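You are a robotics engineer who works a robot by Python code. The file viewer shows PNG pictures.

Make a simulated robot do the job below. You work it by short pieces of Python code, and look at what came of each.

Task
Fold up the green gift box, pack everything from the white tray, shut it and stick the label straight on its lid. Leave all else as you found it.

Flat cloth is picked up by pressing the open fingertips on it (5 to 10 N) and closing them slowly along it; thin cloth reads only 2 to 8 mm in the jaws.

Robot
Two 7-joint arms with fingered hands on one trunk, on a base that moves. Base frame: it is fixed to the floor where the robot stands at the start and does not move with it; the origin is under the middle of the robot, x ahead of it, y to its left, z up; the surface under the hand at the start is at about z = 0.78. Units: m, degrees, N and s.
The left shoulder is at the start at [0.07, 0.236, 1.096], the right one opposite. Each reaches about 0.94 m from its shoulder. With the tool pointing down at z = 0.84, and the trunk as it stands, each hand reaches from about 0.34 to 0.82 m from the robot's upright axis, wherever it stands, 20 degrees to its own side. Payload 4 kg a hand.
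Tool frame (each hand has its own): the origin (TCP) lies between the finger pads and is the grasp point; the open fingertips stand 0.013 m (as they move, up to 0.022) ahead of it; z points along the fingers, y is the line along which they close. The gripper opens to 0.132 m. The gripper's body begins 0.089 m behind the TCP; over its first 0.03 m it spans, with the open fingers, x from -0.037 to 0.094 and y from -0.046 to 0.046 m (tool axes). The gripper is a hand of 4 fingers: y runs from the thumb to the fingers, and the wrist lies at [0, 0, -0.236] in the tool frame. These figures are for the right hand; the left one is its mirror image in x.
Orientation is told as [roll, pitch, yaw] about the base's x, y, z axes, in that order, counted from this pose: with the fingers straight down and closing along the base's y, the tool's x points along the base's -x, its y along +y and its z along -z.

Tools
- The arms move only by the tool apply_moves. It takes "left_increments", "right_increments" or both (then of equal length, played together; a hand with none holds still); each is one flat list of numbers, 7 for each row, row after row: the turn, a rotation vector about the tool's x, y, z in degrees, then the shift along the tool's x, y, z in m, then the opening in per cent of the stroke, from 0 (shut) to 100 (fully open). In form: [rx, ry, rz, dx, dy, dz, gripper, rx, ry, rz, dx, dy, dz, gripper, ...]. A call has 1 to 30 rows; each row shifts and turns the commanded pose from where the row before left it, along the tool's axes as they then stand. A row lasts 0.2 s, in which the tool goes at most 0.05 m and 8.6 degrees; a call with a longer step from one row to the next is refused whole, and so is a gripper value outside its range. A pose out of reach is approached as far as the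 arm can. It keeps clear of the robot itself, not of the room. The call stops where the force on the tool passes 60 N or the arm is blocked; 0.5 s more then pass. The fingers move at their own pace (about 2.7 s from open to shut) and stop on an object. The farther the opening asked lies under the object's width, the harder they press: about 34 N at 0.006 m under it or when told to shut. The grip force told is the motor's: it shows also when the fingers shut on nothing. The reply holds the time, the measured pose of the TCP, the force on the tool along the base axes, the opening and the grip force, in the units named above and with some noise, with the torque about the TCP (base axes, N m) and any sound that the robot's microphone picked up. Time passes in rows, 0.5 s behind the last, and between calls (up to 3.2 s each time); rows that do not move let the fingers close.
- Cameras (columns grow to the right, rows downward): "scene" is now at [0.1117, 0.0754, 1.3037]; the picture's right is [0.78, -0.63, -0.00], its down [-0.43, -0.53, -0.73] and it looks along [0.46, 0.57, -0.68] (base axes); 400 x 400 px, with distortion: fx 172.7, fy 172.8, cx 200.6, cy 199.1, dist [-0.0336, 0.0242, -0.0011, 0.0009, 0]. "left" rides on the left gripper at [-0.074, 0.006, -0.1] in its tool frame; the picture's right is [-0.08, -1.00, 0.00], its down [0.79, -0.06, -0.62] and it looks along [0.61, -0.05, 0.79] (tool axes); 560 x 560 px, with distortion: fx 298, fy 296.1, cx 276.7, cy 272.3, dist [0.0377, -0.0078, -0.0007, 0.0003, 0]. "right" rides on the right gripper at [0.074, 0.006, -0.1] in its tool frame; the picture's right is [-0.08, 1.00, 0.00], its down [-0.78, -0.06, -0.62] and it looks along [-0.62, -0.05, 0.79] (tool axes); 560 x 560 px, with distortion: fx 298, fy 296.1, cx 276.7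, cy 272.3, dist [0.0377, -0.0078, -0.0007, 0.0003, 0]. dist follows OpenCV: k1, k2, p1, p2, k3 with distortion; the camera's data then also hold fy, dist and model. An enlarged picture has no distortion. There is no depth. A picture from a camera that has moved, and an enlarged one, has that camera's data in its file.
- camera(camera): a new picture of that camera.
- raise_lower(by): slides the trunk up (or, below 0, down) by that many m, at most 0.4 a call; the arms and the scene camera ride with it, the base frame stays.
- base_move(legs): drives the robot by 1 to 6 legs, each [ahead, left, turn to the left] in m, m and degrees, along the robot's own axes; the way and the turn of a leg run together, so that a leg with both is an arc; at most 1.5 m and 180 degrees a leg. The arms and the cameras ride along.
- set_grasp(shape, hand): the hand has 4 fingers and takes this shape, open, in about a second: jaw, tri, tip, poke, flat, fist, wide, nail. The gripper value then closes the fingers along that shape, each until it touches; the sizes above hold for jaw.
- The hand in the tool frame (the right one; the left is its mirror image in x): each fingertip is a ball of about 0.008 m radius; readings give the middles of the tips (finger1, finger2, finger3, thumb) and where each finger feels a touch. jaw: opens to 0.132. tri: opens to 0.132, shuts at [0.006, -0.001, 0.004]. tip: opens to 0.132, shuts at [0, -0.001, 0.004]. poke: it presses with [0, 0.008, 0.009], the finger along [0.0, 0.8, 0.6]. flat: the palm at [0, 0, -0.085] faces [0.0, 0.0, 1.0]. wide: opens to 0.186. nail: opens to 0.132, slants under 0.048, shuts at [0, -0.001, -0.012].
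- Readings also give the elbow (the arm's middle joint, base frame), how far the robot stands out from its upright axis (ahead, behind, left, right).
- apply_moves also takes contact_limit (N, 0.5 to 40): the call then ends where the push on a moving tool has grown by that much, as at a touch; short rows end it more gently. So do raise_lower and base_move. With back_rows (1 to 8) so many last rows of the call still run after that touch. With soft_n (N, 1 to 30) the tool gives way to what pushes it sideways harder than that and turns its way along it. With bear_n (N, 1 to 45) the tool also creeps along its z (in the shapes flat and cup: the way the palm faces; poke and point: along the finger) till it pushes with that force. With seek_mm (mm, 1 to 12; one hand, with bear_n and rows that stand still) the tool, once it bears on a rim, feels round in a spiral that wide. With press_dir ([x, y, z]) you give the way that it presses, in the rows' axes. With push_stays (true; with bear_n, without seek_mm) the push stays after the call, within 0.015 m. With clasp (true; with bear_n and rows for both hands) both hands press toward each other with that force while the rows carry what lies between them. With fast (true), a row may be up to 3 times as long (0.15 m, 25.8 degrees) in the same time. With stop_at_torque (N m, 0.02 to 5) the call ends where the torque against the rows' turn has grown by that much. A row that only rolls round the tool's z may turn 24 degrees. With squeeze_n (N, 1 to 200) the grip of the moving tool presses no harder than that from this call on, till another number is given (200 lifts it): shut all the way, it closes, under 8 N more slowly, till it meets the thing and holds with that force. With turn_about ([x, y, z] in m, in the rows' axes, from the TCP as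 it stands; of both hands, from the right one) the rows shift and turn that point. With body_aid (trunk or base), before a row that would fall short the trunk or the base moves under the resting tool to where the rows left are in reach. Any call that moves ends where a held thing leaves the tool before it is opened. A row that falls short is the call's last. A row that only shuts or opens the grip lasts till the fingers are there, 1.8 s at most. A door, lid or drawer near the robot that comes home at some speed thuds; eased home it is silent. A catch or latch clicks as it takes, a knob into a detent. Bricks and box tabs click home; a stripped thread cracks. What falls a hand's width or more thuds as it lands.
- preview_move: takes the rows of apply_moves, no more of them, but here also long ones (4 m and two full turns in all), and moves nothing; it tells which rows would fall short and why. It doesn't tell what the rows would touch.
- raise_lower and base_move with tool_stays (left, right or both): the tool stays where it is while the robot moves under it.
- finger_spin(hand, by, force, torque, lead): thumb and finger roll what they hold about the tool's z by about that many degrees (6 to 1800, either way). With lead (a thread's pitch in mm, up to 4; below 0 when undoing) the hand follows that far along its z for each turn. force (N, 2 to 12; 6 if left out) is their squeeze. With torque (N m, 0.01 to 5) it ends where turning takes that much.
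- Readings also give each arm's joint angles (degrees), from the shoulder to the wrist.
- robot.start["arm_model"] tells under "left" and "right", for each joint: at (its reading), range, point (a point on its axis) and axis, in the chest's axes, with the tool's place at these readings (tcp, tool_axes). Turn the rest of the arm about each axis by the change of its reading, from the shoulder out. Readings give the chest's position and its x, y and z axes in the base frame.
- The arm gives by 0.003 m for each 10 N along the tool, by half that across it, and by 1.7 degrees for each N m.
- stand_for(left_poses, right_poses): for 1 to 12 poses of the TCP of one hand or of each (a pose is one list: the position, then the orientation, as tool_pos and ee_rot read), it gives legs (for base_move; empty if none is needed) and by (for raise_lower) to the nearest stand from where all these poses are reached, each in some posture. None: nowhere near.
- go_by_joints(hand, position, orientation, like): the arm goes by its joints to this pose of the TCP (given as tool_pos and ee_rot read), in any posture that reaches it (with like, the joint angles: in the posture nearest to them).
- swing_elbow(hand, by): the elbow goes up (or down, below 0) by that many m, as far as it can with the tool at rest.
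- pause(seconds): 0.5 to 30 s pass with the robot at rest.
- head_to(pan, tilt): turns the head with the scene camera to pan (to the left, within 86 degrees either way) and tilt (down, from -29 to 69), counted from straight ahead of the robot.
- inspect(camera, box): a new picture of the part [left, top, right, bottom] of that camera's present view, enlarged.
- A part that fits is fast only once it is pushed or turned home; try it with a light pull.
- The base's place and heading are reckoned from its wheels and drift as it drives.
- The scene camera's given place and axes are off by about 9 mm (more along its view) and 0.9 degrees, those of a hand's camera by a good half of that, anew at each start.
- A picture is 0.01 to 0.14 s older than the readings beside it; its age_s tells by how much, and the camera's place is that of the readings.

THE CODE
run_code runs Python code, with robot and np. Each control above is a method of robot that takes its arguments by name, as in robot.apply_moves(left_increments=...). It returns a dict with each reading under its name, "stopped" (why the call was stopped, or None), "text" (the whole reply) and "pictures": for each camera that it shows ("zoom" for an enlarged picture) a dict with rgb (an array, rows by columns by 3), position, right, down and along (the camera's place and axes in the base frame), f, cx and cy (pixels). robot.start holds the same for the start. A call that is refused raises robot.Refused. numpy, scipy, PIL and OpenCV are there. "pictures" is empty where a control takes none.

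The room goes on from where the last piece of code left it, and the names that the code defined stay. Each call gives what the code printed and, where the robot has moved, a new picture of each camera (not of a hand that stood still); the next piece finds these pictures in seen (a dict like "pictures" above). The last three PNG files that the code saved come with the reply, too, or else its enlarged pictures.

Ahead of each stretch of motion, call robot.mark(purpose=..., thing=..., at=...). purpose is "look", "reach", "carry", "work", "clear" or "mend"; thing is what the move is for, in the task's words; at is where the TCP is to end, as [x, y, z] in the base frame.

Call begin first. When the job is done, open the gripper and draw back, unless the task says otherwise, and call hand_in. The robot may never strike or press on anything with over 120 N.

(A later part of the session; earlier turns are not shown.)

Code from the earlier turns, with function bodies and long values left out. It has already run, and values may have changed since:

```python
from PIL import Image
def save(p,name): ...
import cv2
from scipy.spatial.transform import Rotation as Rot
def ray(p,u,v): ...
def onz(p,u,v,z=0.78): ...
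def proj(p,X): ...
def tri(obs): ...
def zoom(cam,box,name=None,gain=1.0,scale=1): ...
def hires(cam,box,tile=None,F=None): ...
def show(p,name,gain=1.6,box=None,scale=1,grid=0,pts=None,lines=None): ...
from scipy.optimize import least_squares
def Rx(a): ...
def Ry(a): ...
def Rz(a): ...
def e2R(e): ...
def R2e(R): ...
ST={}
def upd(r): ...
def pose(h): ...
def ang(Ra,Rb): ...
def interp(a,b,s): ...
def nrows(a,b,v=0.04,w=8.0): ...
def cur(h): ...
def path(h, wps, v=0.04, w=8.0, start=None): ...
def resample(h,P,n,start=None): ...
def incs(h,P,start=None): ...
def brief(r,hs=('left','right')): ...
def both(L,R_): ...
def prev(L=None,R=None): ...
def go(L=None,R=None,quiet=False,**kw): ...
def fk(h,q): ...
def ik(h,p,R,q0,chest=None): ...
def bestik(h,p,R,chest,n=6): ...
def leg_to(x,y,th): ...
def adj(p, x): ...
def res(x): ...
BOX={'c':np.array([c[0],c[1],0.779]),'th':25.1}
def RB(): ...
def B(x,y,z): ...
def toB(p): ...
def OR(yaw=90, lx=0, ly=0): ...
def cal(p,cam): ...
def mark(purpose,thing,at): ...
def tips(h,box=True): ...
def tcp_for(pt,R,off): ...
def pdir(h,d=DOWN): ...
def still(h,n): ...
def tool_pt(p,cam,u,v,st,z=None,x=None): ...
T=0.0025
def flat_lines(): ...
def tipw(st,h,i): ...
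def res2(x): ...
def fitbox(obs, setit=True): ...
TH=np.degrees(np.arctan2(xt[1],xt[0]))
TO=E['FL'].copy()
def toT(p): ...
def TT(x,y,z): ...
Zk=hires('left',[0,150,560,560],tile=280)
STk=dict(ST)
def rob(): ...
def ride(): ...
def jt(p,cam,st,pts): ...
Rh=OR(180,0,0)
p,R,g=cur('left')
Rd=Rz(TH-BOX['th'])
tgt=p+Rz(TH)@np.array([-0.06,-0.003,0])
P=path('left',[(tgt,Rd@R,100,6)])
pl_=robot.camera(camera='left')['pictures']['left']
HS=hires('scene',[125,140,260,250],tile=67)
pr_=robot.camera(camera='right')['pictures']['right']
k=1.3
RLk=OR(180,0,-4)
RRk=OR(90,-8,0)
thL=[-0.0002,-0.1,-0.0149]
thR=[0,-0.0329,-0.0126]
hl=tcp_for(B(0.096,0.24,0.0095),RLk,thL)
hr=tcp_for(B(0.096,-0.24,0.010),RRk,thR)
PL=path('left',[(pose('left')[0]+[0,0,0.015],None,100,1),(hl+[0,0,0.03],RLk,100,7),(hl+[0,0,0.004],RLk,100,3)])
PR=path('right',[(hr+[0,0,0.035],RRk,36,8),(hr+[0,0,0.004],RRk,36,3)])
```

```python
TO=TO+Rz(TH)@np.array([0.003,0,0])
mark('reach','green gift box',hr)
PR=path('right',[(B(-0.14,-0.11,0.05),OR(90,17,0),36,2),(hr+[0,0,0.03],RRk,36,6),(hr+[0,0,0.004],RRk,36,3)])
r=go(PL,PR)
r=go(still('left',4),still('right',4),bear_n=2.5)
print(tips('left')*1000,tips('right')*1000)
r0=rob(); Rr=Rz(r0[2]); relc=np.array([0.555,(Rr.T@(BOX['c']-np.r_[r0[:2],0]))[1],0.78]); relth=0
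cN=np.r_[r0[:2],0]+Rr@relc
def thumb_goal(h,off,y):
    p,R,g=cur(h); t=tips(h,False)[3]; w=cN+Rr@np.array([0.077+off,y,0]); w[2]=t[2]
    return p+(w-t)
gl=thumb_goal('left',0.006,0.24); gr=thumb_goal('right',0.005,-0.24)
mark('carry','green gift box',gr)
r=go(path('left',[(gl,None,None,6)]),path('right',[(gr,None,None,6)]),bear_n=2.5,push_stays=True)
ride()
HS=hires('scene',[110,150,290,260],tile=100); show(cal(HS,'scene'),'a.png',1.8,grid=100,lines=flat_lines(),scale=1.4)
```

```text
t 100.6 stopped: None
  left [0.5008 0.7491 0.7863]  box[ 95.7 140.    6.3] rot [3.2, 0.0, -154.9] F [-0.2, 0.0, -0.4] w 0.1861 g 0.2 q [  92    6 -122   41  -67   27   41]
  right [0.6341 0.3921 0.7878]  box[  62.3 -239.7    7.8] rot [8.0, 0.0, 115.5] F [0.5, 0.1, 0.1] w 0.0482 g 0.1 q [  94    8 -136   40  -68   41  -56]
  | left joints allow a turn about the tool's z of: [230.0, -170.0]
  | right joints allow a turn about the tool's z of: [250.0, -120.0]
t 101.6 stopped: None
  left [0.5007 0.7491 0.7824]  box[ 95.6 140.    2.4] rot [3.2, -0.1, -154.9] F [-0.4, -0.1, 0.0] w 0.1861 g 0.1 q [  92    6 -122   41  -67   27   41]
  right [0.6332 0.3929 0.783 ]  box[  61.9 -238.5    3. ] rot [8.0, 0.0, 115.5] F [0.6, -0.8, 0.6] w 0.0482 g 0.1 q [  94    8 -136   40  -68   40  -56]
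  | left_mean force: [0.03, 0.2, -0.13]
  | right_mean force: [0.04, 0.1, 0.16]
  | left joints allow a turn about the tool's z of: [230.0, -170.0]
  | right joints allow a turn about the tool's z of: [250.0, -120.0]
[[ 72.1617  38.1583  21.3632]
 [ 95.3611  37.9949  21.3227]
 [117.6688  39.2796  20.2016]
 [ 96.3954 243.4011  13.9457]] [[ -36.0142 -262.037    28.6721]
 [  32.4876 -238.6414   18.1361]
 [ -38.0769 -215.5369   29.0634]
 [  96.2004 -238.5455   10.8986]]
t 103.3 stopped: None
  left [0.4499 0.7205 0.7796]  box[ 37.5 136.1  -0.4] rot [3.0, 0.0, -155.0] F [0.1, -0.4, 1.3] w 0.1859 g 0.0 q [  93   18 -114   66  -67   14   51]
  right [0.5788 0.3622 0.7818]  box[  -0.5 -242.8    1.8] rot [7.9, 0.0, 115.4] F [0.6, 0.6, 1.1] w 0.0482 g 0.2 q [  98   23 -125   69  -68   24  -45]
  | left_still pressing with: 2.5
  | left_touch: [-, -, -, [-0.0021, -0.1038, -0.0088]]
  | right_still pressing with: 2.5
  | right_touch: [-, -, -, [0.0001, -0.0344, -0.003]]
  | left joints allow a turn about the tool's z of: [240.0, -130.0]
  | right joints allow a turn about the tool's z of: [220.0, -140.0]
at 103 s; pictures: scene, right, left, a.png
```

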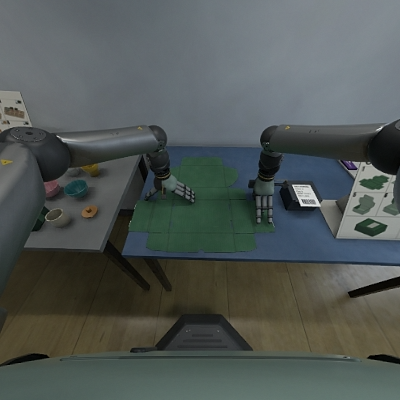

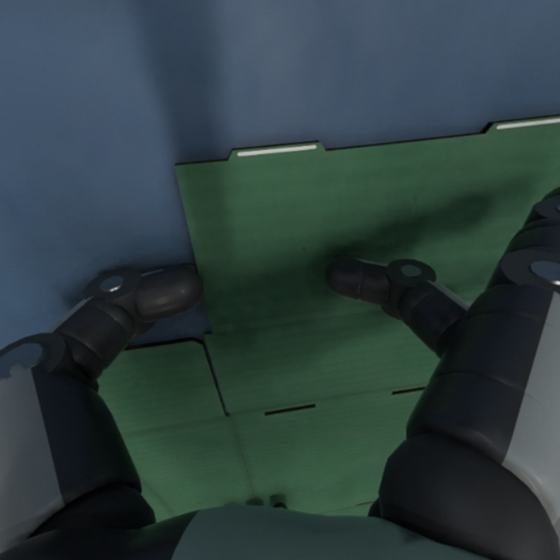

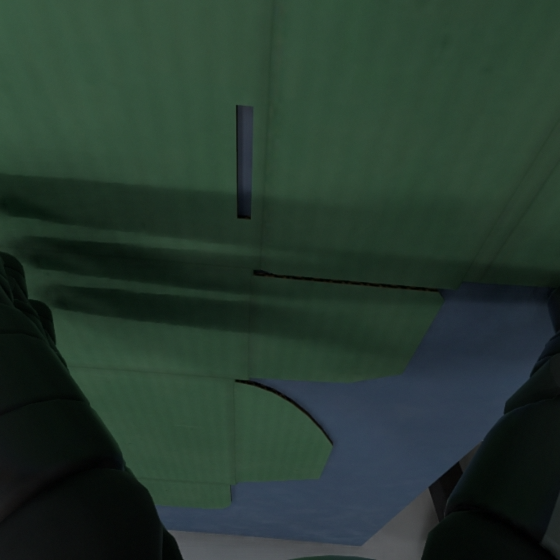

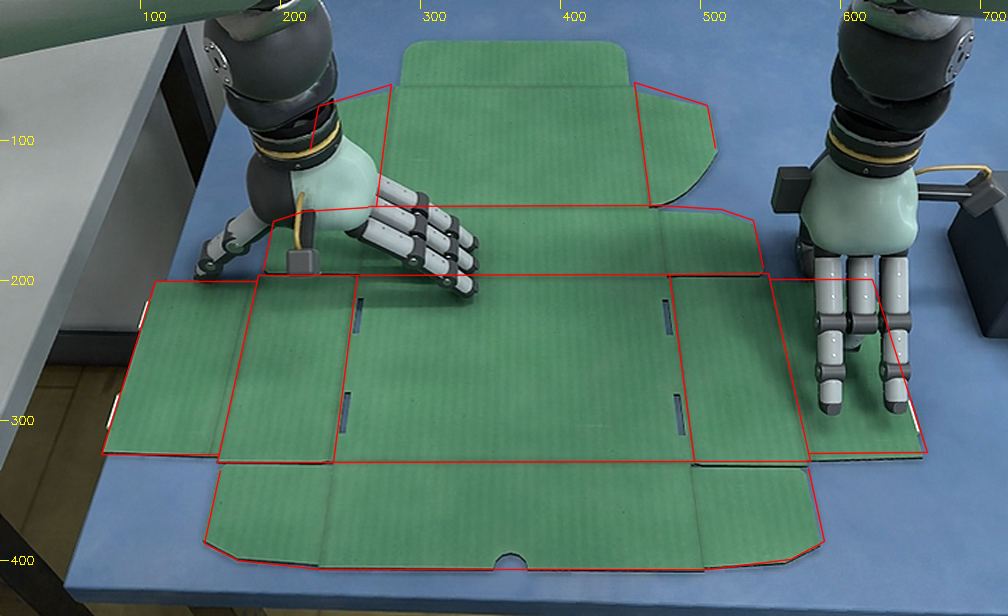

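```python
print(toT(BOX['c']))
cT=TT(0.036,toT(BOX['c'])[1]-0.002,0); standT=cT-Rz(TH)@relc
lg=leg_to(standT[0],standT[1],TH); print(lg)
mark('carry','green gift box',cT+Rz(TH)@np.array([0.05,-0.24,0.002]))
r=upd(robot.base_move(legs=[lg])); brief(r); print(rob())
ride()
HS=hires('scene',[110,150,290,270],tile=100); show(cal(HS,'scene'),'a.png',1.8,grid=100,lines=flat_lines()+[[TT(0,0,0),TT(0,-0.6,0)]],scale=1.4)
```

```text
[ 0.1772 -0.2797  0.    ]
[-0.14131686711404218, 0.01754689467529918, -1.7901472097242]
t 105.0 stopped: None
  left [0.3268 0.6662 0.7795]  box[-54.  139.   -0.5] rot [2.7, 0.0, -156.4] F [0.6, -1.1, 1.4] w 0.1861 g 0.0 q [  93   17 -114   66  -67   14   51]
  right [0.4459 0.3052 0.7816]  box[ -98.  -238.6    1.6] rot [8.0, 0.0, 113.9] F [-0.8, -0.4, 0.3] w 0.0442 g 0.0 q [  98   23 -125   68  -68   24  -45]
  | left_touch: [-, -, -, [0.0005, -0.1028, -0.009]]
  | right_touch: [-, -, -, [-0.0009, -0.0339, -0.0046]]
[-0.2021  0.2836 23.1   ]
at 105 s; pictures: scene, right, left, a.png
```

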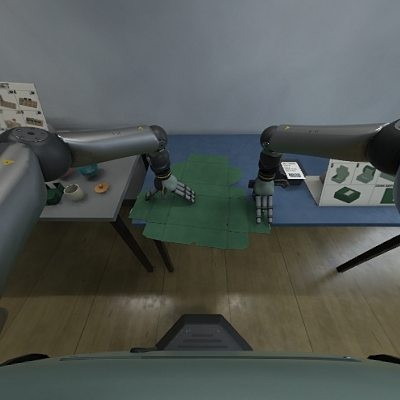

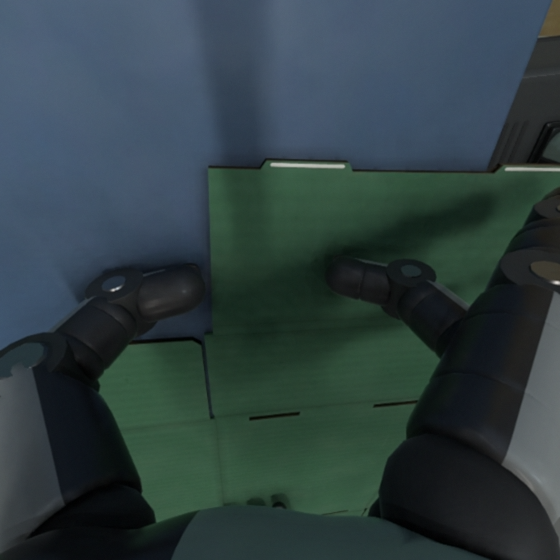

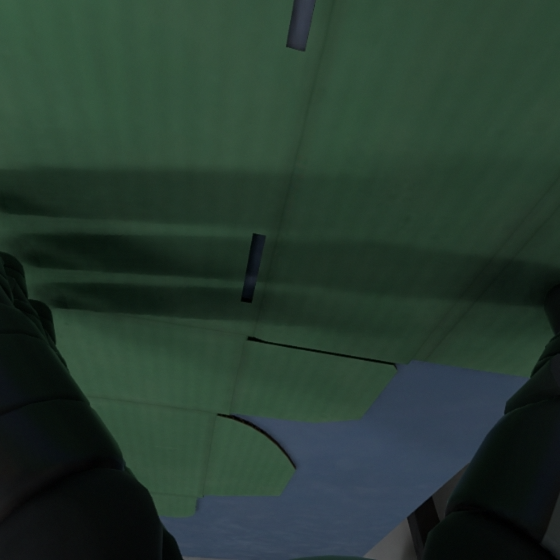

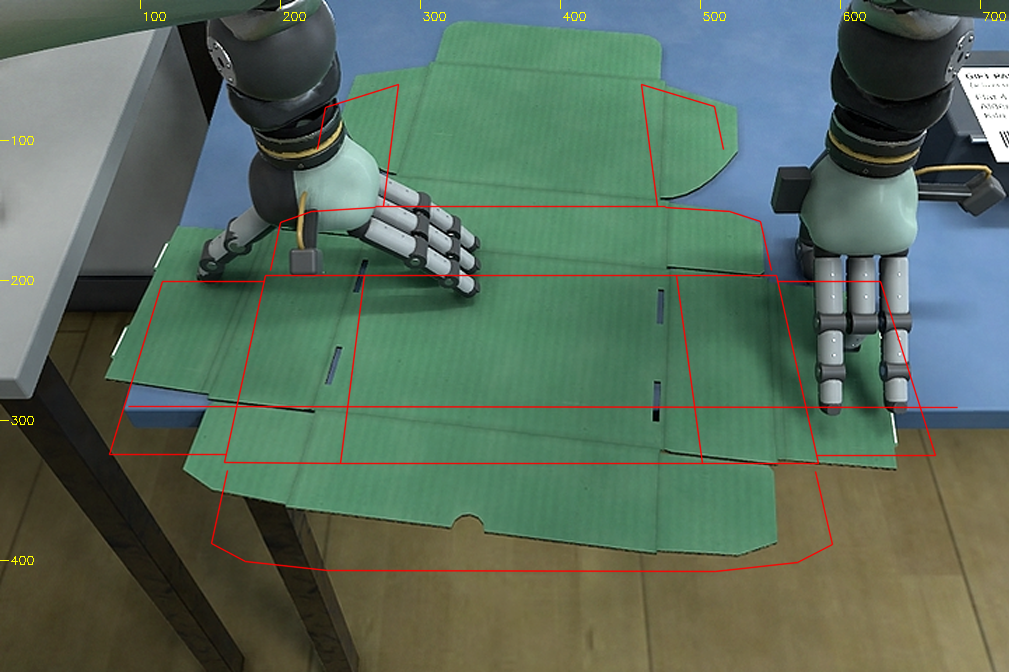

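```python
k=1.4; pr_=seen['right']; pl_=seen['left']
fitbox([(HS,'scene',(314/k,410/k),(-.0836,.124,T)),(HS,'scene',(666/k,451/k),(-.0836,-.124,T)),(HS,'scene',(667/k,266/k),(.0836,-.124,T)),(HS,'scene',(105/k,378/k),(-.077,.285,T)),(HS,'scene',(896/k,467/k),(-.077,-.285,T)),(HS,'scene',(661/k,198/k),(.160,-.116,T)),(pr_,'right',(209,168),(.077,-.285,T)),(pl_,'left',(248,338),(.0836,.124,T))])
print(toT(BOX['c']),BOX['th']-TH, tips('left')[3],tips('right')[3],toT(tips('right',False)[3]))
p,R,g=cur('left'); t=tips('left',False)[3]
h1=p+(B(0.096,0.245,0.0095)-t); h1[2]=p[2]-0.0025
mark('mend','green gift box',h1)
P=path('left',[(p+[0,0,0.008],R,100,1),(h1+[0,0,0.010],R,100,2),(h1+[0,0,0.002],R,100,1)])
r=go(L=P)
r=go(L=still('left',4),bear_n=3)
print(tips('left')[3]*1000)
p,R,g=cur('left'); t=tips('left',False)[3]
xr=toT(B(0.077,-0.24,0))[0]; w=TT(xr+0.005,toT(t)[1]-0.012,0); w[2]=t[2]; print(xr,toT(t))
mark('carry','green gift box',p+w-t)
r=go(L=path('left',[(p+w-t,None,None,8)]),bear_n=3)
HS=hires('scene',[110,150,290,270],tile=100); show(cal(HS,'scene'),'a.png',1.8,grid=100,lines=[[TT(0,0,0),TT(0,-0.6,0)]],scale=1.4)
```

```text
box [ 0.3249  0.5257 15.8051] moved [24.713  13.8929  0.    ] res mm [ 0.7  0.2 -3.2 -1.   0.8  1.4  0.2  0.5  1.5  0.7  0.   1.2 -1.5  0.2  0.3  1.3]
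[ 0.062  -0.2709  0.    ] -7.304737671560767 [0.0262 0.2376 0.012 ] [ 0.0904 -0.2407  0.0094] [ 0.1211 -0.5211  0.0094]
t 107.1 stopped: None
  left [0.3948 0.6926 0.7794]  box[112.7 141.5  -0.6] rot [2.5, 0.0, -156.4] F [-0.1, -0.5, 0.9] w 0.186 g 0.1 q [  89   -2 -132   28  -64   38   39]
  | right_touch: [-, -, -, [-0.0008, -0.0348, -0.0038]]
  | left joints allow a turn about the tool's z of: [230.0, -140.0]
t 108.0 stopped: None
  left [0.3946 0.692  0.775 ]  box[112.4 141.   -5. ] rot [2.3, -0.2, -156.6] F [1.2, -0.1, 1.8] w 0.1861 g 0.0 q [  89   -3 -133   27  -64   39   40]
  | left_mean force: [0.01, 0.04, 0.82]
  | left_touch: [-, -, -, [0.0008, -0.1034, -0.0087]]
  | right_mean force: [0.4, 0.12, 3.11]
  | right_touch: [-, -, -, [0.0003, -0.0337, -0.0016]]
  | left joints allow a turn about the tool's z of: [230.0, -140.0]
[ 98.1377 243.6289   8.1545]
0.10783642928403647 [ 0.1903 -0.0417  0.0082]
t 110.0 stopped: None
  left [0.3266 0.6498 0.7751]  box[ 35.5 118.9  -4.9] rot [2.2, 0.0, -156.6] F [2.3, 0.3, 2.2] w 0.186 g 0.0 q [  92   16 -113   67  -68   12   52]
  | left_touch: [-, -, -, [-0.0016, -0.1034, -0.0093]]
  | right_touch: [-, -, -, [-0.0001, -0.0348, -0.0021]]
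  | left joints allow a turn about the tool's z of: [240.0, -130.0]
at 110 s; pictures: scene, right, left, a.png
```

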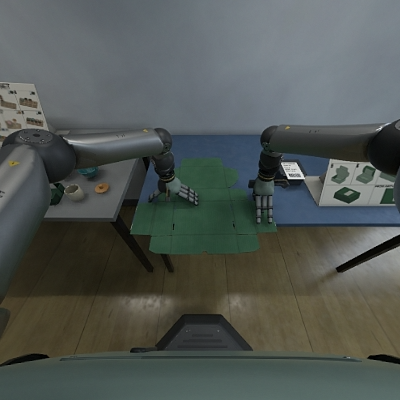

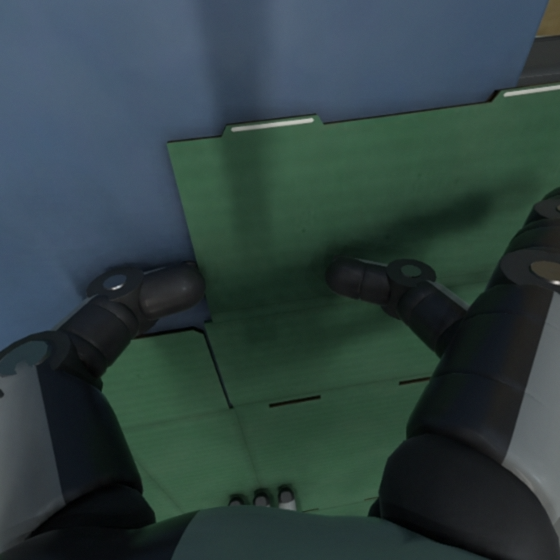

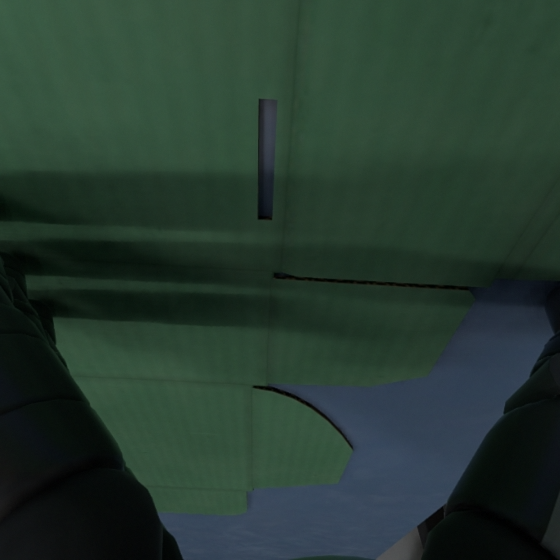

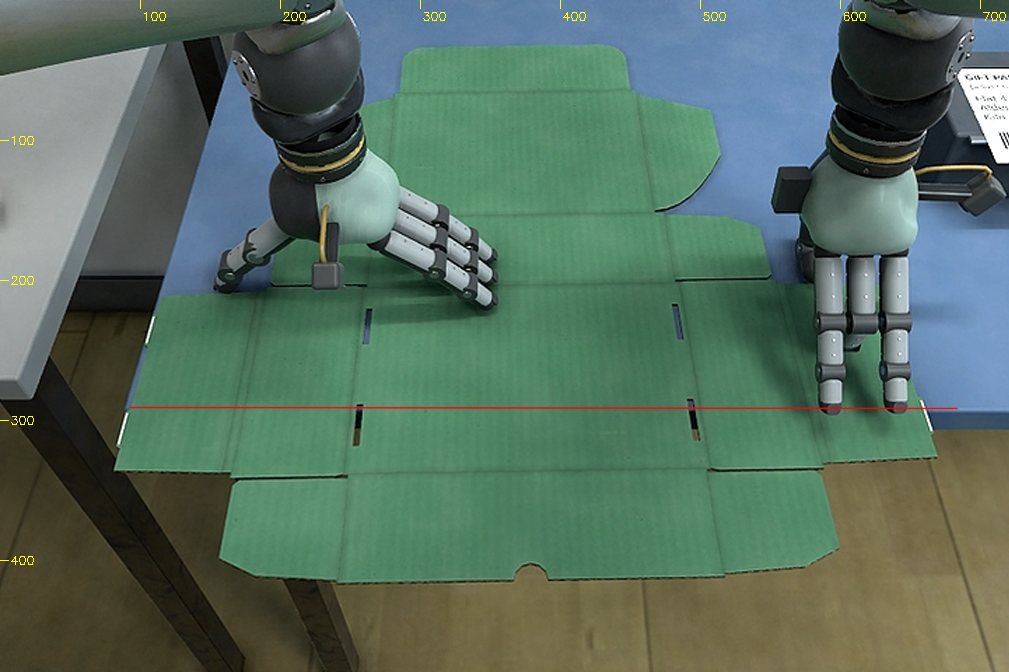

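```python
k=1.4; pr_=seen['right']; pl_=seen['left']
fitbox([(HS,'scene',(347/k,475/k),(-.0836,.124,T)),(HS,'scene',(709/k,469/k),(-.0836,-.124,T)),(HS,'scene',(675/k,280/k),(.0836,-.124,T)),(HS,'scene',(114/k,469/k),(-.077,.285,T)),(HS,'scene',(937/k,456/k),(-.077,-.285,T)),(HS,'scene',(655/k,210/k),(.160,-.116,T)),(pr_,'right',(167,143),(.077,-.285,T)),(pl_,'left',(274,275),(.0836,.124,T))])
print(toT(BOX['c']),BOX['th']-TH, toT(onz(cal(HS,'scene'),1000/k,411/k,0.78)),toT(onz(cal(pr_,'right'),530,40,0.78)))
jt(STk and seen['left'] and Zk,'left',STk,{}) 
# ---- blank model (box frame; hinges on the inner face)
def Hm(R,p): M=np.eye(4); M[:3,:3]=R; M[:3,3]=p; return M
def hinge(p,ax,a):
    R=Rot.from_rotvec(np.array(ax,float)*np.radians(a)).as_matrix(); p=np.array([p[0],p[1],T/2]); return Hm(R,p-R@p)
PAN={'floor':(None,None,None,[(-.0836,-.124),(-.0836,.124),(.0836,.124),(.0836,-.124)]),
 'front':('floor',(-.0836,0),(0,1,0),[(-.0836,-.1235),(-.160,-.1235),(-.160,-.011),(-.149,0),(-.160,.011),(-.160,.1235),(-.0836,.1235)]),
 'back':('floor',(.0836,0),(0,-1,0),[(.0836,-.1235),(.160,-.1235),(.160,.1235),(.0836,.1235)]),
 'lid':('back',(.160,0),(0,-1,0),[(.160,-.116),(.321,-.116),(.321,.116),(.160,.116)]),
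 'tuck':('lid',(.321,0),(0,-1,0),[(.321,-.111),(.370,-.111),(.386,-.093),(.386,.093),(.370,.111),(.321,.111)])}
for S,s in(('L',1),('R',-1)):
    PAN['ef'+S]=('front',(0,s*.123),(s,0,0),[(-.0865,s*.123),(-.0865,s*.197),(-.091,s*.201),(-.142,s*.201),(-.154,s*.1765),(-.158,s*.123)])
    PAN['eb'+S]=('back',(0,s*.123),(s,0,0),[(.0865,s*.123),(.0865,s*.197),(.091,s*.201),(.142,s*.201),(.154,s*.1765),(.158,s*.123)])
    PAN['out'+S]=('floor',(0,s*.1245),(s,0,0),[(-.0836,s*.1245),(-.0836,s*.2037),(.0836,s*.2037),(.0836,s*.1245)])
    PAN['sp'+S]=('out'+S,(0,s*.2037),(s,0,0),[(-.0775,s*.2037),(-.0775,s*.2115),(.0775,s*.2115),(.0775,s*.2037)])
    PAN['in'+S]=('sp'+S,(0,s*.2115),(s,0,0),[(-.0775,s*.2115),(-.0775,s*.285),(-.058,s*.285),(-.056,s*.289),(-.031,s*.289),(-.029,s*.285),(.029,s*.285),(.031,s*.289),(.056,s*.289),(.058,s*.285),(.0775,s*.285),(.0775,s*.2115)])
    PAN['wing'+S]=('lid',(0,s*.116),(s,0,0),[(.162,s*.116),(.166,s*.135),(.180,s*.155),(.203,s*.172),(.230,s*.183),(.289,s*.183),(.317,s*.116)])
ANG={k:0. for k in PAN}
def frames(A):
    F={'floor':A.get('M',np.eye(4))}
    for n,(par,p,ax,_) in PAN.items():
        if par: F[n]=F[par]@hinge(p,ax,A.get(n,0))
    return F
def ppt(n,x,y,A=None,z=T/2): return (frames(A or ANG)[n]@np.array([x,y,z,1]))[:3]
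def mlines(A=None,only=None,z=T/2):
    F=frames(A or ANG); return [[B(*(F[n]@np.array([x,y,z,1]))[:3]) for x,y in v[3]+v[3][:1]] for n,v in PAN.items() if not only or n in only]
def pdist(n,Fn,P):
    Q=(P-Fn[:3,3])@Fn[:3,:3]; poly=np.array(PAN[n][3],np.float32)*1000
    d2=np.array([max(0,-cv2.pointPolygonTest(poly,(float(a*1000),float(b*1000)),True)) for a,b in Q[:,:2]])/1000
    return np.hypot(d2,np.maximum(np.abs(Q[:,2]-T/2)-T/2,0))
# ---- hand model (spheres, tool frame)
def chain(tip,slant,mcp,sg):
    tip=np.array(tip); d=tip+0.023*np.array([sg*np.sin(np.radians(slant)),-np.cos(np.radians(slant))]); m=np.array(mcp); v=d-m; L=min(np.linalg.norm(v),0.0829); u=v/np.linalg.norm(v)
    a=(0.05**2-0.033**2+L*L)/(2*L); hh=np.sqrt(max(0.05**2-a*a,0)); n=np.array([u[1],-u[0]])*sg
    return [tip,d,m+u*a+n*hh,m]
def tipsyz(shape,w):
    yf=w/2+0.008; yt=-(w/2+0.010)
    if shape=='nail' and w<0.06: return (yf,-0.011),(yt-0.001,-0.013),57,60
    zf=np.interp(w,[0,.132,.186],[.005,.005,-.012]); zt=np.interp(w,[0,.132,.186],[.004,.004,-.015])
    return (yf,zf),(yt+(0.003 if w>.15 else 0),zt),np.interp(w,[0,.063,.124,.132,.186],[45,21,-10,-17,-45]),np.interp(w,[0,.063,.124,.132,.186],[50,20,-3,-10,-42])
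def handsph(h,shape,w):
    f,t,sf,st_=tipsyz(shape,w); out=[]; sx=1 if h=='right' else -1
    def add(name,x,C,rad):
        for i in range(3):
            for s in np.linspace(0,1,4 if i<2 else 5)[:-1]: 
                q=C[i]+(C[i+1]-C[i])*s; out.append((name+'dmp'[i],(sx*x,q[0],q[1]),rad[i]+(rad[i+1]-rad[i])*s))
    for nm,x in(('f1',.023),('f2',0),('f3',-.023)):
        if shape in('nail','tip') and nm!='f2' or shape=='tri' and nm=='f3': C=chain((.102,-.011),-45,(.027,-.095),1)
        else: C=chain(f,sf,(.027,-.095),1)
        add(nm,x,C,[.008,.0095,.011,.012])
    add('th',0,chain(t,st_,(-.027,-.09),-1),[.0093,.0105,.0125,.013])
    for x in(-.018,.018):
        for y in(-.024,0,.024):
            for z in(-.107,-.13): out.append(('palm',(sx*x,y,z),.022))
    for z,r_ in((-.16,.038),(-.185,.045),(-.236,.055)): out.append(('wrist',(0,0,z),r_))
    out+=[('cam',(sx*.078,.006,-.106),.018),('cam',(sx*.055,.006,-.115),.01),('blk',(-sx*.045,-.01,-.15),.02)]
    return [o[0] for o in out],np.array([o[1] for o in out]),np.array([o[2] for o in out])
def clear(h,shape,w,p,R,A=None,thr=0.006,other=None):
    nm,C,rad=handsph(h,shape,w); W=np.array(p)+C@R.T; P=(W-BOX['c'])@RB(); F=frames(A or ANG); o=[]
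    for n in PAN:
        d=pdist(n,F[n],P)-rad; i=int(np.argmin(d))
        if d[i]<thr: o.append('%s~%s %.0f'%(n,nm[i],d[i]*1000))
    Q=(W-TO)@Rz(TH)
    for n,lo,hi in(('table',(0,-1.38,-.03),(.68,0,0)),('grey',(0,.058,0),(.7,1,.031)),('disp',(.21,-.757,0),(.325,-.638,.062)),('label',(.18,-.73,.06),(.3,-.665,.066))):
        d=np.linalg.norm(np.maximum(np.maximum(np.array(lo)-Q,Q-np.array(hi)),0),axis=1)-rad; i=int(np.argmin(d))
        if d[i]<thr+(0.01 if n!='table' else 0): o.append('%s~%s %.0f'%(n,nm[i],d[i]*1000))
    if other:
        n2,C2,r2=handsph(*other[:3]); W2=np.array(other[3])+C2@other[4].T
        D=np.linalg.norm(W[:,None]-W2[None],axis=2)-rad[:,None]-r2[None]; i,j=np.unravel_index(np.argmin(D),D.shape)
        if D[i,j]<0.015: o.append('HANDS %s~%s %.0f'%(nm[i],n2[j],D[i,j]*1000))
    return o
def drawhand(p,cam,name,hs=('left','right'),gain=1.8,scale=1.4,lines=None):
    q=cal(p,cam); show(q,name,gain,scale=scale,lines=lines,grid=100); im=np.array(Image.open(name))
    for h in hs:
        nm,C,rad=handsph(h,ST[h+'_shape'],ST[h+'_width']); P,R=pose(h); W=P+C@R.T
        for (u,v),w_,r_ in zip(proj(q,W),W,rad): cv2.circle(im,(int(u*scale),int(v*scale)),int(r_*q['f']*scale/((w_-q['position'])@q['along'])),(255,255,0),1)
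    save(im,name)
drawhand(HS,'scene','a.png',lines=mlines(z=T))
```

```text
box [ 0.3024  0.4979 24.3638] moved [-29.1616 -20.6374   0.    ] res mm [-0.  -0.3 -1.  -0.6  1.1  0.4  0.3  0.9  0.7 -0.4  0.4  1.2  0.2  1.2 -0.   1.1]
[ 0.0304 -0.2876  0.    ] 1.2539899134149906 [-0.0028 -0.6302  0.    ] [ 0.0008 -0.5895  0.    ]
at 110 s; pictures: a.png
```

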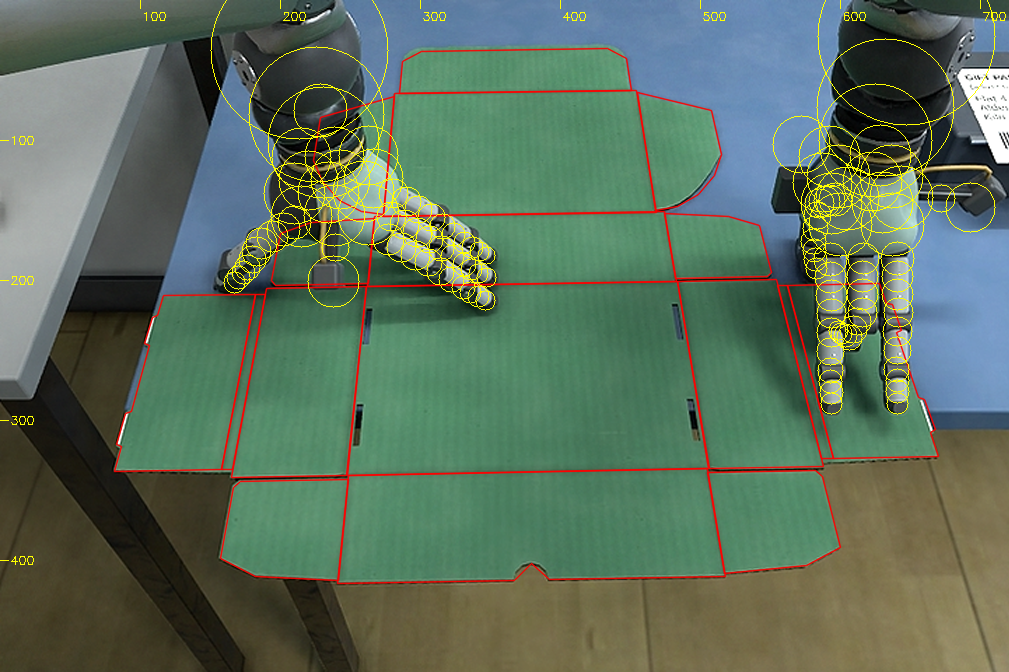

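```python
_hs=handsph
def handsph(h,shape,w):
    nm,C,rad=_hs(h,shape,w); C[-1]=((-0.045 if h=='right' else 0.045),0,-0.127); return nm,C,rad
Rh=OR(180,0,0); ph=B(0.005,0.05,0.0165)
RF=OR(90,25,0); f2=[0.0,0.0312,-0.011]
def fpose(th,r=0.058,y=-0.075,R=None):
    R=RF if R is None else R
    return tcp_for(B(*ppt('front',-.0836-r,y,{'front':th},z=-0.0085)),R,f2)
for th in (0,20,40,60,80,100,115):
    print(th,np.round(toB(fpose(th))*1000),clear('right','nail',0.047,fpose(th),RF,{'front':th},other=('left','wide',0.07,ph,Rh)),clear('left','wide',0.07,ph,Rh,{'front':th}))
pre=tcp_for(B(-0.180,-0.075,-0.014),RF,f2); pre2=tcp_for(B(-0.142,-0.075,-0.012),RF,f2)
print(clear('right','nail',0.047,pre,RF,{}),clear('right','nail',0.047,pre2,RF,{}))
PL=path('left',[(pose('left')[0]+RB()@np.array([0.003,0,0.022]),None,90,1),(ph+[0,0,0.022],Rh,45,8),(ph+[0,0,0.008],Rh,38,3)])
PR=path('right',[(pose('right')[0]+RB()@np.array([0.003,0,0.02]),None,36,1),(pre+[0,0,0.055],OR(90,20,0),36,8),(pre,RF,36,3)])
prev(PL,PR)
for a,b in zip(PL,PR):
    o=clear('right','nail',0.047,b[0],b[1],{}); 
    if o: print(o)
```

```text
0 [-109.  -75.   -5.] ['front~f2d -3'] ['floor~thd 1', 'table~thd 3']
20 [-109.  -75.   15.] ['front~f2d 1'] ['floor~thd 1', 'table~thd 3']
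40 [-101.  -75.   34.] ['front~f2d 1'] ['floor~thd 1', 'table~thd 3']
60 [-88. -75.  50.] ['front~f2d 1'] ['floor~thd 1', 'table~thd 3']
80 [-70. -75.  60.] ['front~f2d 1'] ['floor~thd 1', 'table~thd 3']
100 [-50. -75.  63.] ['front~f2d 1'] ['floor~thd 1', 'table~thd 3']
115 [-35. -75.  61.] ['front~f2d 1'] ['floor~thd 1', 'table~thd 3']
['front~thd 4'] ['floor~thd 6', 'front~f2m 1']
every row is in reach
left fingertips at the last pose, as now bent (base frame): [[0.31, 0.442, 0.818], [0.331, 0.452, 0.818], [0.352, 0.463, 0.817], [0.245, 0.639, 0.82]]
right fingertips at the last pose, as now bent (base frame): [[0.121, 0.309, 0.736], [0.169, 0.355, 0.765], [0.1, 0.35, 0.736], [0.223, 0.38, 0.793]]
['front~thd 4']
at 110 s; pictures: scene
```

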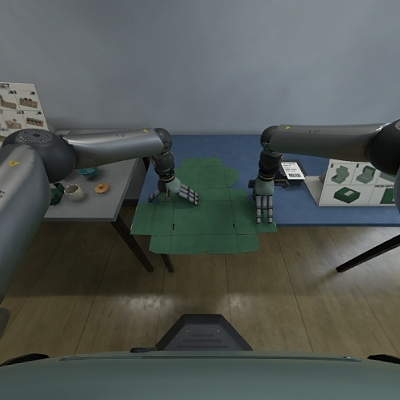

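```python
mark('reach','green gift box',pre)
r=go(PL,PR)
mark('work','green gift box',ph)
r=go(L=still('left',5),bear_n=10,push_stays=True)
print(tips('left')*1000,tips('right')*1000)
pr_=robot.camera(camera='right')['pictures']['right']; drawhand(pr_,'right','a.png',hs=(),lines=mlines(only=['front','floor']),gain=2)
```

```text
t 113.7 stopped: None
  left [0.2883 0.5452 0.8039]  box[ 6.6 48.9 23.9] rot [0.5, 0.1, -155.5] F [0.7, 0.6, 0.1] w 0.0694 g 0.1 q [  97   12 -112   84  -70    9   74]
  right [0.1983 0.3684 0.7678]  box[-148.3  -75.   -12.2] rot [-24.7, -0.2, 114.6] F [0.1, -0.2, 0.5] w 0.0483 g 0.0 q [  98   11 -126  131  -70  -39   28]
  | right_touch: [-, -, -, [0.0022, -0.0266, -0.0026]]
  | left joints allow a turn about the tool's z of: [260.0, -100.0]
  | right joints allow a turn about the tool's z of: [140.0, -200.0]
t 115.0 stopped: None
  left [0.2887 0.5456 0.7979]  box[ 7.2 49.1 17.9] rot [0.6, 0.2, -155.5] F [-2.1, -0.2, 11.1] w 0.0694 g 0.2 q [  96   12 -112   83  -69    8   73]
  | left_mean force: [-0.84, -0.33, 6.29]
  | left_still pressing with: 10
  | left_touch: [[-0.0239, 0.0444, 0.0136], [-0.0013, 0.0452, 0.0137], [0.0219, 0.0441, 0.0148], [-0.0005, -0.0502, 0.013]]
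  | right_mean force: [-0.31, -0.04, 0.61]
  | left joints allow a turn about the tool's z of: [260.0, -100.0]
[[-15.5235   6.8877  12.7616]
 [  7.1779   5.9438  13.0513]
 [ 30.4754   6.4034  13.5284]
 [  7.0628  94.1651  14.6279]] [[-244.4574  -99.0531  -43.3841]
 [-181.2677  -75.4418  -15.0923]
 [-246.5973  -52.5602  -44.093 ]
 [-124.2439  -75.856    13.127 ]]
at 115 s; pictures: scene, right, left, a.png
```

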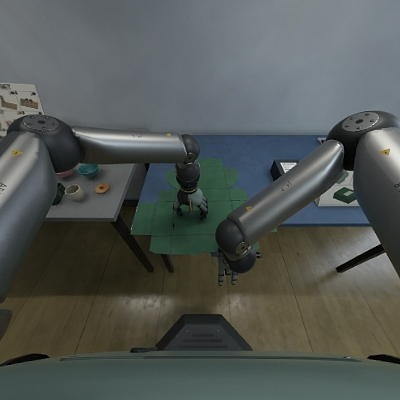

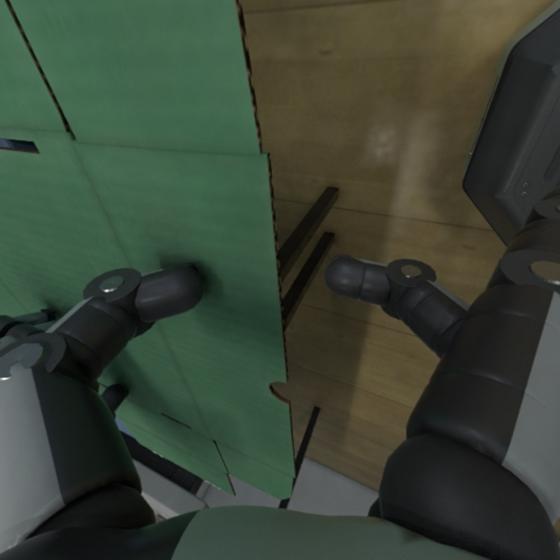

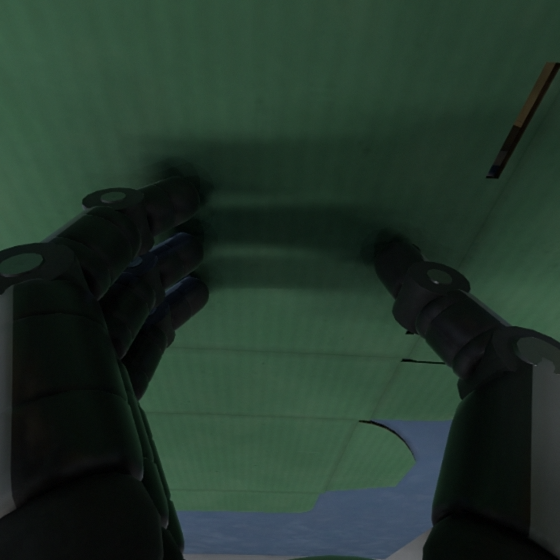

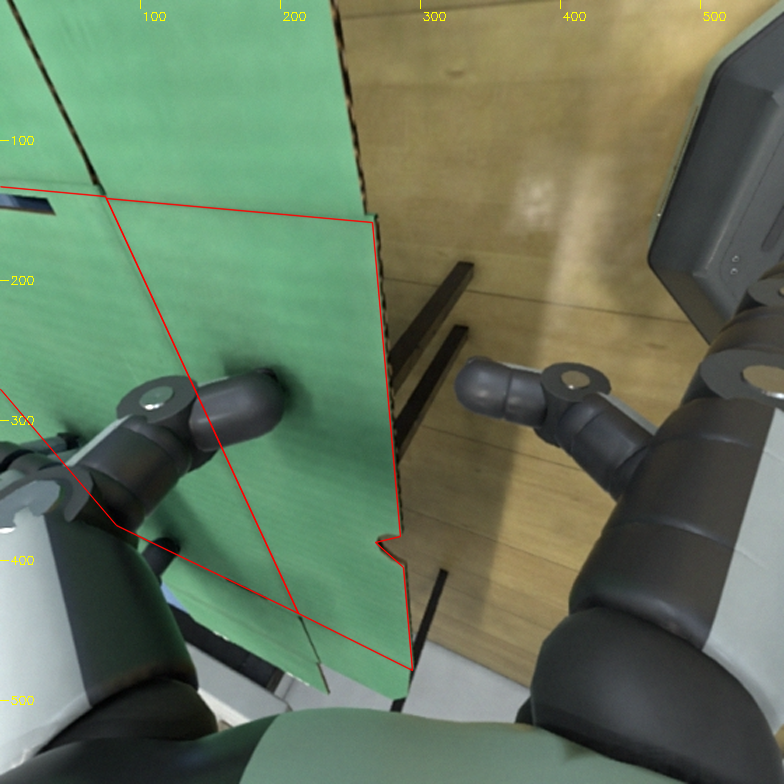

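```python
W=[(tcp_for(B(-0.160,-0.075,-0.011),RF,f2),RF,36,1),(fpose(2),RF,36,1)]+[(fpose(t),RF,36,1) for t in range(12,106,9)]+[(fpose(105),RF,36,3)]
mark('work','green gift box',fpose(105))
r=go(R=path('right',W))
print(tips('left')*1000,tips('right')*1000)
pr_=robot.camera(camera='right')['pictures']['right']; drawhand(pr_,'right','a.png',hs=(),lines=mlines({'front':105},only=['front','floor','efR']),gain=2)
```

```text
t 118.7 stopped: None
  right [0.2934 0.4108 0.8442]  box[-44.2 -75.6  64.2] rot [-25.0, -0.1, 114.2] F [-1.9, -2.5, -0.8] w 0.0483 g 0.0 q [ 107   20 -118  122  -66  -22    7]
  | left_still pressing with: 10
  | left_touch: [[-0.0242, 0.0433, 0.0139], -, [0.0224, 0.04, 0.0131], [-0.0008, -0.0421, 0.0129]]
  | right_touch: [-, [-0.0008, 0.0255, -0.0124], -, -]
  | right joints allow a turn about the tool's z of: [170.0, -190.0]
[[-15.84     3.3667  13.1328]
 [  7.1569   4.5554  12.6997]
 [ 30.547    6.7553  13.0557]
 [  7.5279  83.6736  13.5357]] [[-140.3066  -98.8068   32.3803]
 [ -77.3615  -75.9368   61.0797]
 [-142.1191  -52.3001   31.6646]
 [ -20.132   -76.4497   89.311 ]]
at 119 s; pictures: scene, right, left, a.png
```

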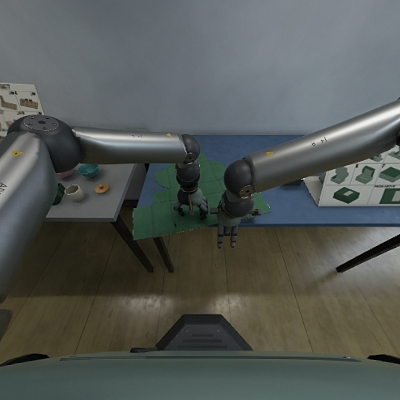

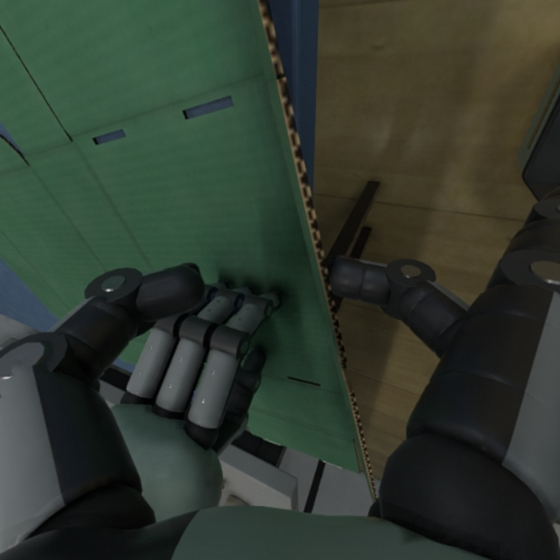

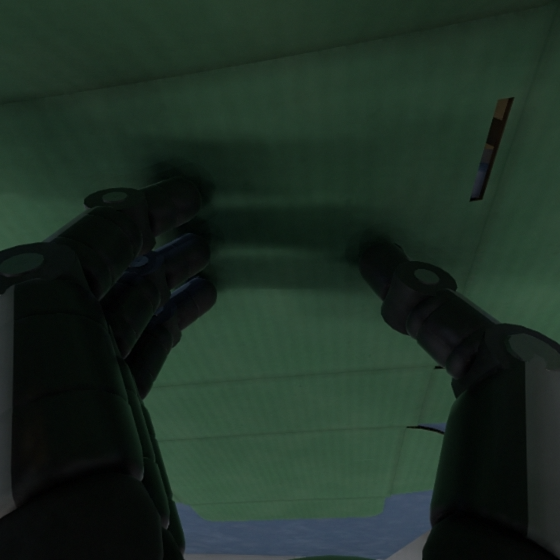

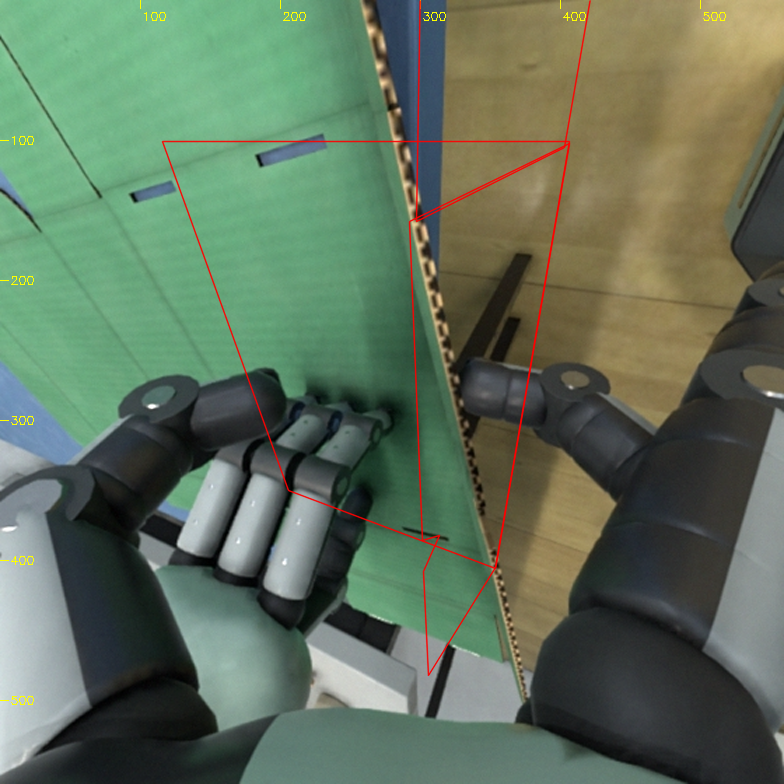

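```python
HS=hires('scene',[110,140,290,260],tile=100); show(HS,'a.png',1.8,grid=100,scale=1.5)
pl_=seen['left']
```

```text
at 119 s; pictures: a.png
```

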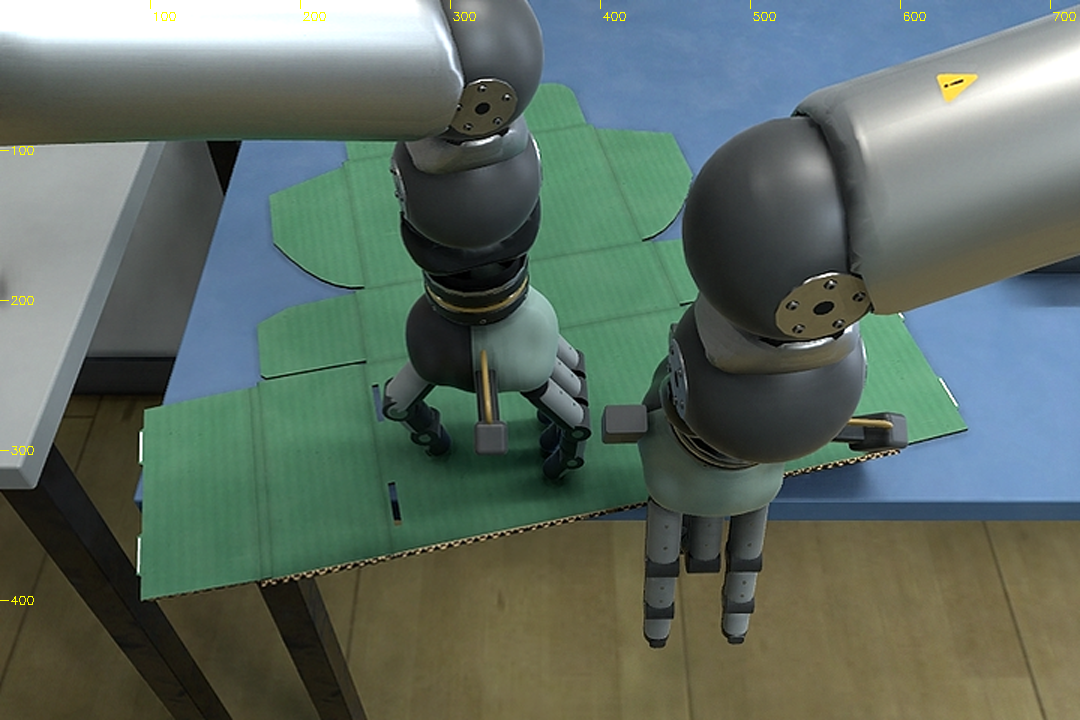

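```python
def fit(obs,free=(),pose_=True,setit=True,A=None):
    # obs: (picture,cam,(u,v),panel,(x,y[,z])) for points, or (picture,cam,(u,v),panel,(x,y),(x2,y2)) for a point on an edge
    A0=dict(A or ANG); c0=BOX['c'].copy(); t0=BOX['th']
    def f(x):
        Ax=dict(A0); Ax.update(zip(free,x[3:])); F=frames(Ax); Rb=Rz(t0+x[2]); cc=c0+[x[0]/1000,x[1]/1000,0]; o=[]
        W=lambda n,m:cc+Rb@(F[n]@np.array([m[0],m[1],m[2] if len(m)>2 else T,1]))[:3]
        for ob in obs:
            p,cam,uv,n,m=ob[:5]; org,d=ray(cal(p,cam),*uv); Pw=W(n,m)
            if len(ob)==5: e=(Pw-org)-d*((Pw-org)@d); o+=list(e*1000)
            else:
                nn=np.cross(d,W(n,ob[5])-Pw); nn/=np.linalg.norm(nn); o.append((Pw-org)@nn*1000)
        o+=list(x[:3]*(0.001 if pose_ else 100)); o+=list((x[3:]-np.array([A0[k] for k in free]))*0.003)
        return np.array(o)
    s=least_squares(f,np.r_[0,0,0,[A0[k] for k in free]].astype(float),loss='soft_l1',f_scale=2)
    e=f(s.x); i=0; rs=[]
    for ob in obs:
        n=3 if len(ob)==5 else 1; rs.append(round(float(np.linalg.norm(e[i:i+n])),1)); i+=n
    cc=c0+[s.x[0]/1000,s.x[1]/1000,0]
    print('moved',np.round(toB(cc)[:2]*1000,1),'turned %.1f'%s.x[2],'table',np.round(toT(cc)[:2]*1000),'%.1f'%(t0+s.x[2]-TH),dict(zip(free,np.round(s.x[3:],1).tolist())),'res',rs)
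    if setit: BOX['c']=cc; BOX['th']=t0+s.x[2]; ANG.update(zip(free,s.x[3:]))
    return s.x
k=1.5; ANG['front']=70
def S_(u,v,n,m,m2=None,p=None): 
    o=(p or HS,'scene',(u/k,v/k),n,m); return o+(m2,) if m2 else o
fit([S_(366,362,'floor',(.0836,.124)),S_(141,600,'inL',(-.0775,.285)),S_(145,409,'inL',(.0775,.285)),S_(968,430,'inR',(-.0775,-.285)),S_(643,239,'lid',(.160,-.116)),S_(364,287,'lid',(.160,.116)),
 S_(450,545,'front',(-.16,.1,T/2),(-.16,-.1,T/2)),S_(620,508,'front',(-.16,.1,T/2),(-.16,-.1,T/2)),(pr_,'right',(392/1.4,108/1.4),'front',(-.16,-.1235,T/2)),(pr_,'right',(497/1.4,552/1.4),'front',(-.16,.1235,T/2)),(pr_,'right',(100/1.4,195/1.4),'floor',(.0836,-.124))],free=['front'])
print(tips('left')*1000,tips('right')*1000)
r=upd(robot.pause(seconds=1.5)); brief(r); print(ST['right_wrist_torque'],ST['left_wrist_torque'])
```

```text
moved [34.3  5. ] turned 12.3 table [  65. -282.] 13.5 {'front': 60.2} res [0.4, 0.5, 0.8, 1.6, 1.0, 0.8, 0.2, 0.7, 0.8, 60.3, 1.0]
[[-49.3747   9.1139  13.1328]
 [-26.6506   5.387   12.6997]
 [ -3.3275   2.5648  13.0557]
 [ -9.4703  82.6184  13.5357]] [[-192.7153  -64.2674   32.3803]
 [-126.3474  -55.2999   61.0797]
 [-184.6008  -18.4383   31.6646]
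 [ -70.5347  -67.9661   89.311 ]]
t 120.2 stopped: None
  left [0.2902 0.5421 0.7975]  box[-18.1  45.2  17.5] rot [0.3, 0.2, -155.4] F [2.0, -2.6, 10.8] w 0.064 g 0.1 q [  96   12 -112   83  -69    8   73]
  right [0.2934 0.4107 0.8444]  box[-93.9 -62.1  64.4] rot [-25.0, 0.0, 114.3] F [-2.0, -2.3, -0.7] w 0.0492 g 0.1 q [ 107   20 -118  122  -66  -22    7]
  | left_mean force: [1.69, -1.79, 9.69]
  | left_still pressing with: 10
  | left_touch: [[-0.0234, 0.043, 0.0143], -, -, [-0.0014, -0.0437, 0.014]]
  | right_mean force: [-1.76, -2.03, -0.63]
  | right_touch: [-, [-0.0009, 0.0267, -0.0107], -, -]
[-0.01, 0.01, 0.04] [0.05, 0.14, 0.09]
at 120 s; pictures: scene
```

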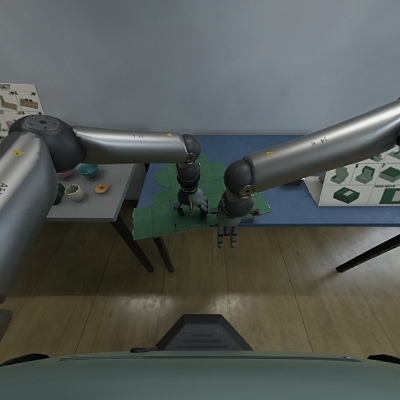

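```python
RF=OR(84,25,0)
mark('mend','green gift box',fpose(25,0.06,-0.06))
r=go(R=path('right',[(fpose(45,0.066,-0.058),RF,36,2),(fpose(22,0.06,-0.06),RF,36,2)]))
Rh=OR(180,0,0); ph=B(0.012,0.035,0.015)
mark('mend','green gift box',ph)
p,R,g=cur('left')
r=go(L=path('left',[(p+[0,0,0.008],None,45,1),(ph+[0,0,0.009],Rh,66,4),(ph+[0,0,0.004],Rh,66,2)]))
r=go(L=still('left',5),bear_n=25,push_stays=True)
print(tips('left')*1000,tips('right')*1000)
pr_=robot.camera(camera='right')['pictures']['right']; drawhand(pr_,'right','a.png',hs=(),lines=mlines({'front':30},only=['front','floor','efR']),gain=2)
HS=hires('scene',[110,140,290,260],tile=100); show(cal(HS,'scene'),'b.png',1.8,grid=100,scale=1.5,lines=mlines({'front':30}))
```

```text
t 121.5 stopped: None
  right [0.2808 0.4017 0.799 ]  box[-109.4  -61.8   19. ] rot [-24.7, -2.6, 120.8] F [-0.2, 0.2, -0.7] w 0.0478 g 0.1 q [ 102   25 -122  123  -56  -29   -5]
  | left_still pressing with: 10
  | left_touch: [[-0.024, 0.0425, 0.0143], [-0.0019, 0.043, 0.0142], [0.0219, 0.0444, 0.0147], [-0.0011, -0.0451, 0.0131]]
  | right joints allow a turn about the tool's z of: [180.0, -170.0]
t 123.3 stopped: None
  left [0.3185 0.5544 0.7953]  box[12.  38.2 15.3] rot [0.5, -0.4, -143.2] F [0.0, -0.3, 5.3] w 0.1169 g 0.1 q [  95    9 -111   74  -71   10   79]
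  | left_touch: [[-0.0213, 0.072, 0.0121], [0.0004, 0.0736, 0.0114], [0.0249, 0.0739, 0.0121], [0.0005, -0.0725, 0.0108]]
  | left joints allow a turn about the tool's z of: [270.0, -100.0]
t 124.8 stopped: None
  left [0.3199 0.5528 0.7948]  box[12.2 36.1 14.8] rot [0.4, -0.1, -143.2] F [-2.6, -0.4, 25.5] w 0.1221 g 0.2 q [  94    8 -111   73  -71   10   79]
  | left_mean force: [-1.21, -0.41, 21.14]
  | left_still pressing with: 25
  | left_touch: [[-0.0231, 0.0745, 0.0123], [0.0, 0.0683, 0.0114], [0.0234, 0.0752, 0.0125], [0.0008, -0.0805, 0.0113]]
  | right_mean force: [-0.22, 0.01, -0.1]
  | left joints allow a turn about the tool's z of: [270.0, -100.0]
[[-10.6605 -32.8308  10.0206]
 [ 12.5399 -32.6612  10.4794]
 [ 35.6394 -32.9002   9.7412]
 [ 11.7403 107.8456  11.1992]] [[-207.7358  -74.071   -13.0705]
 [-142.7536  -57.2728   14.7334]
 [-205.0288  -27.6189  -11.8282]
 [ -85.9008  -65.8837   44.1318]]
at 125 s; pictures: scene, right, left, a.png, b.png
```

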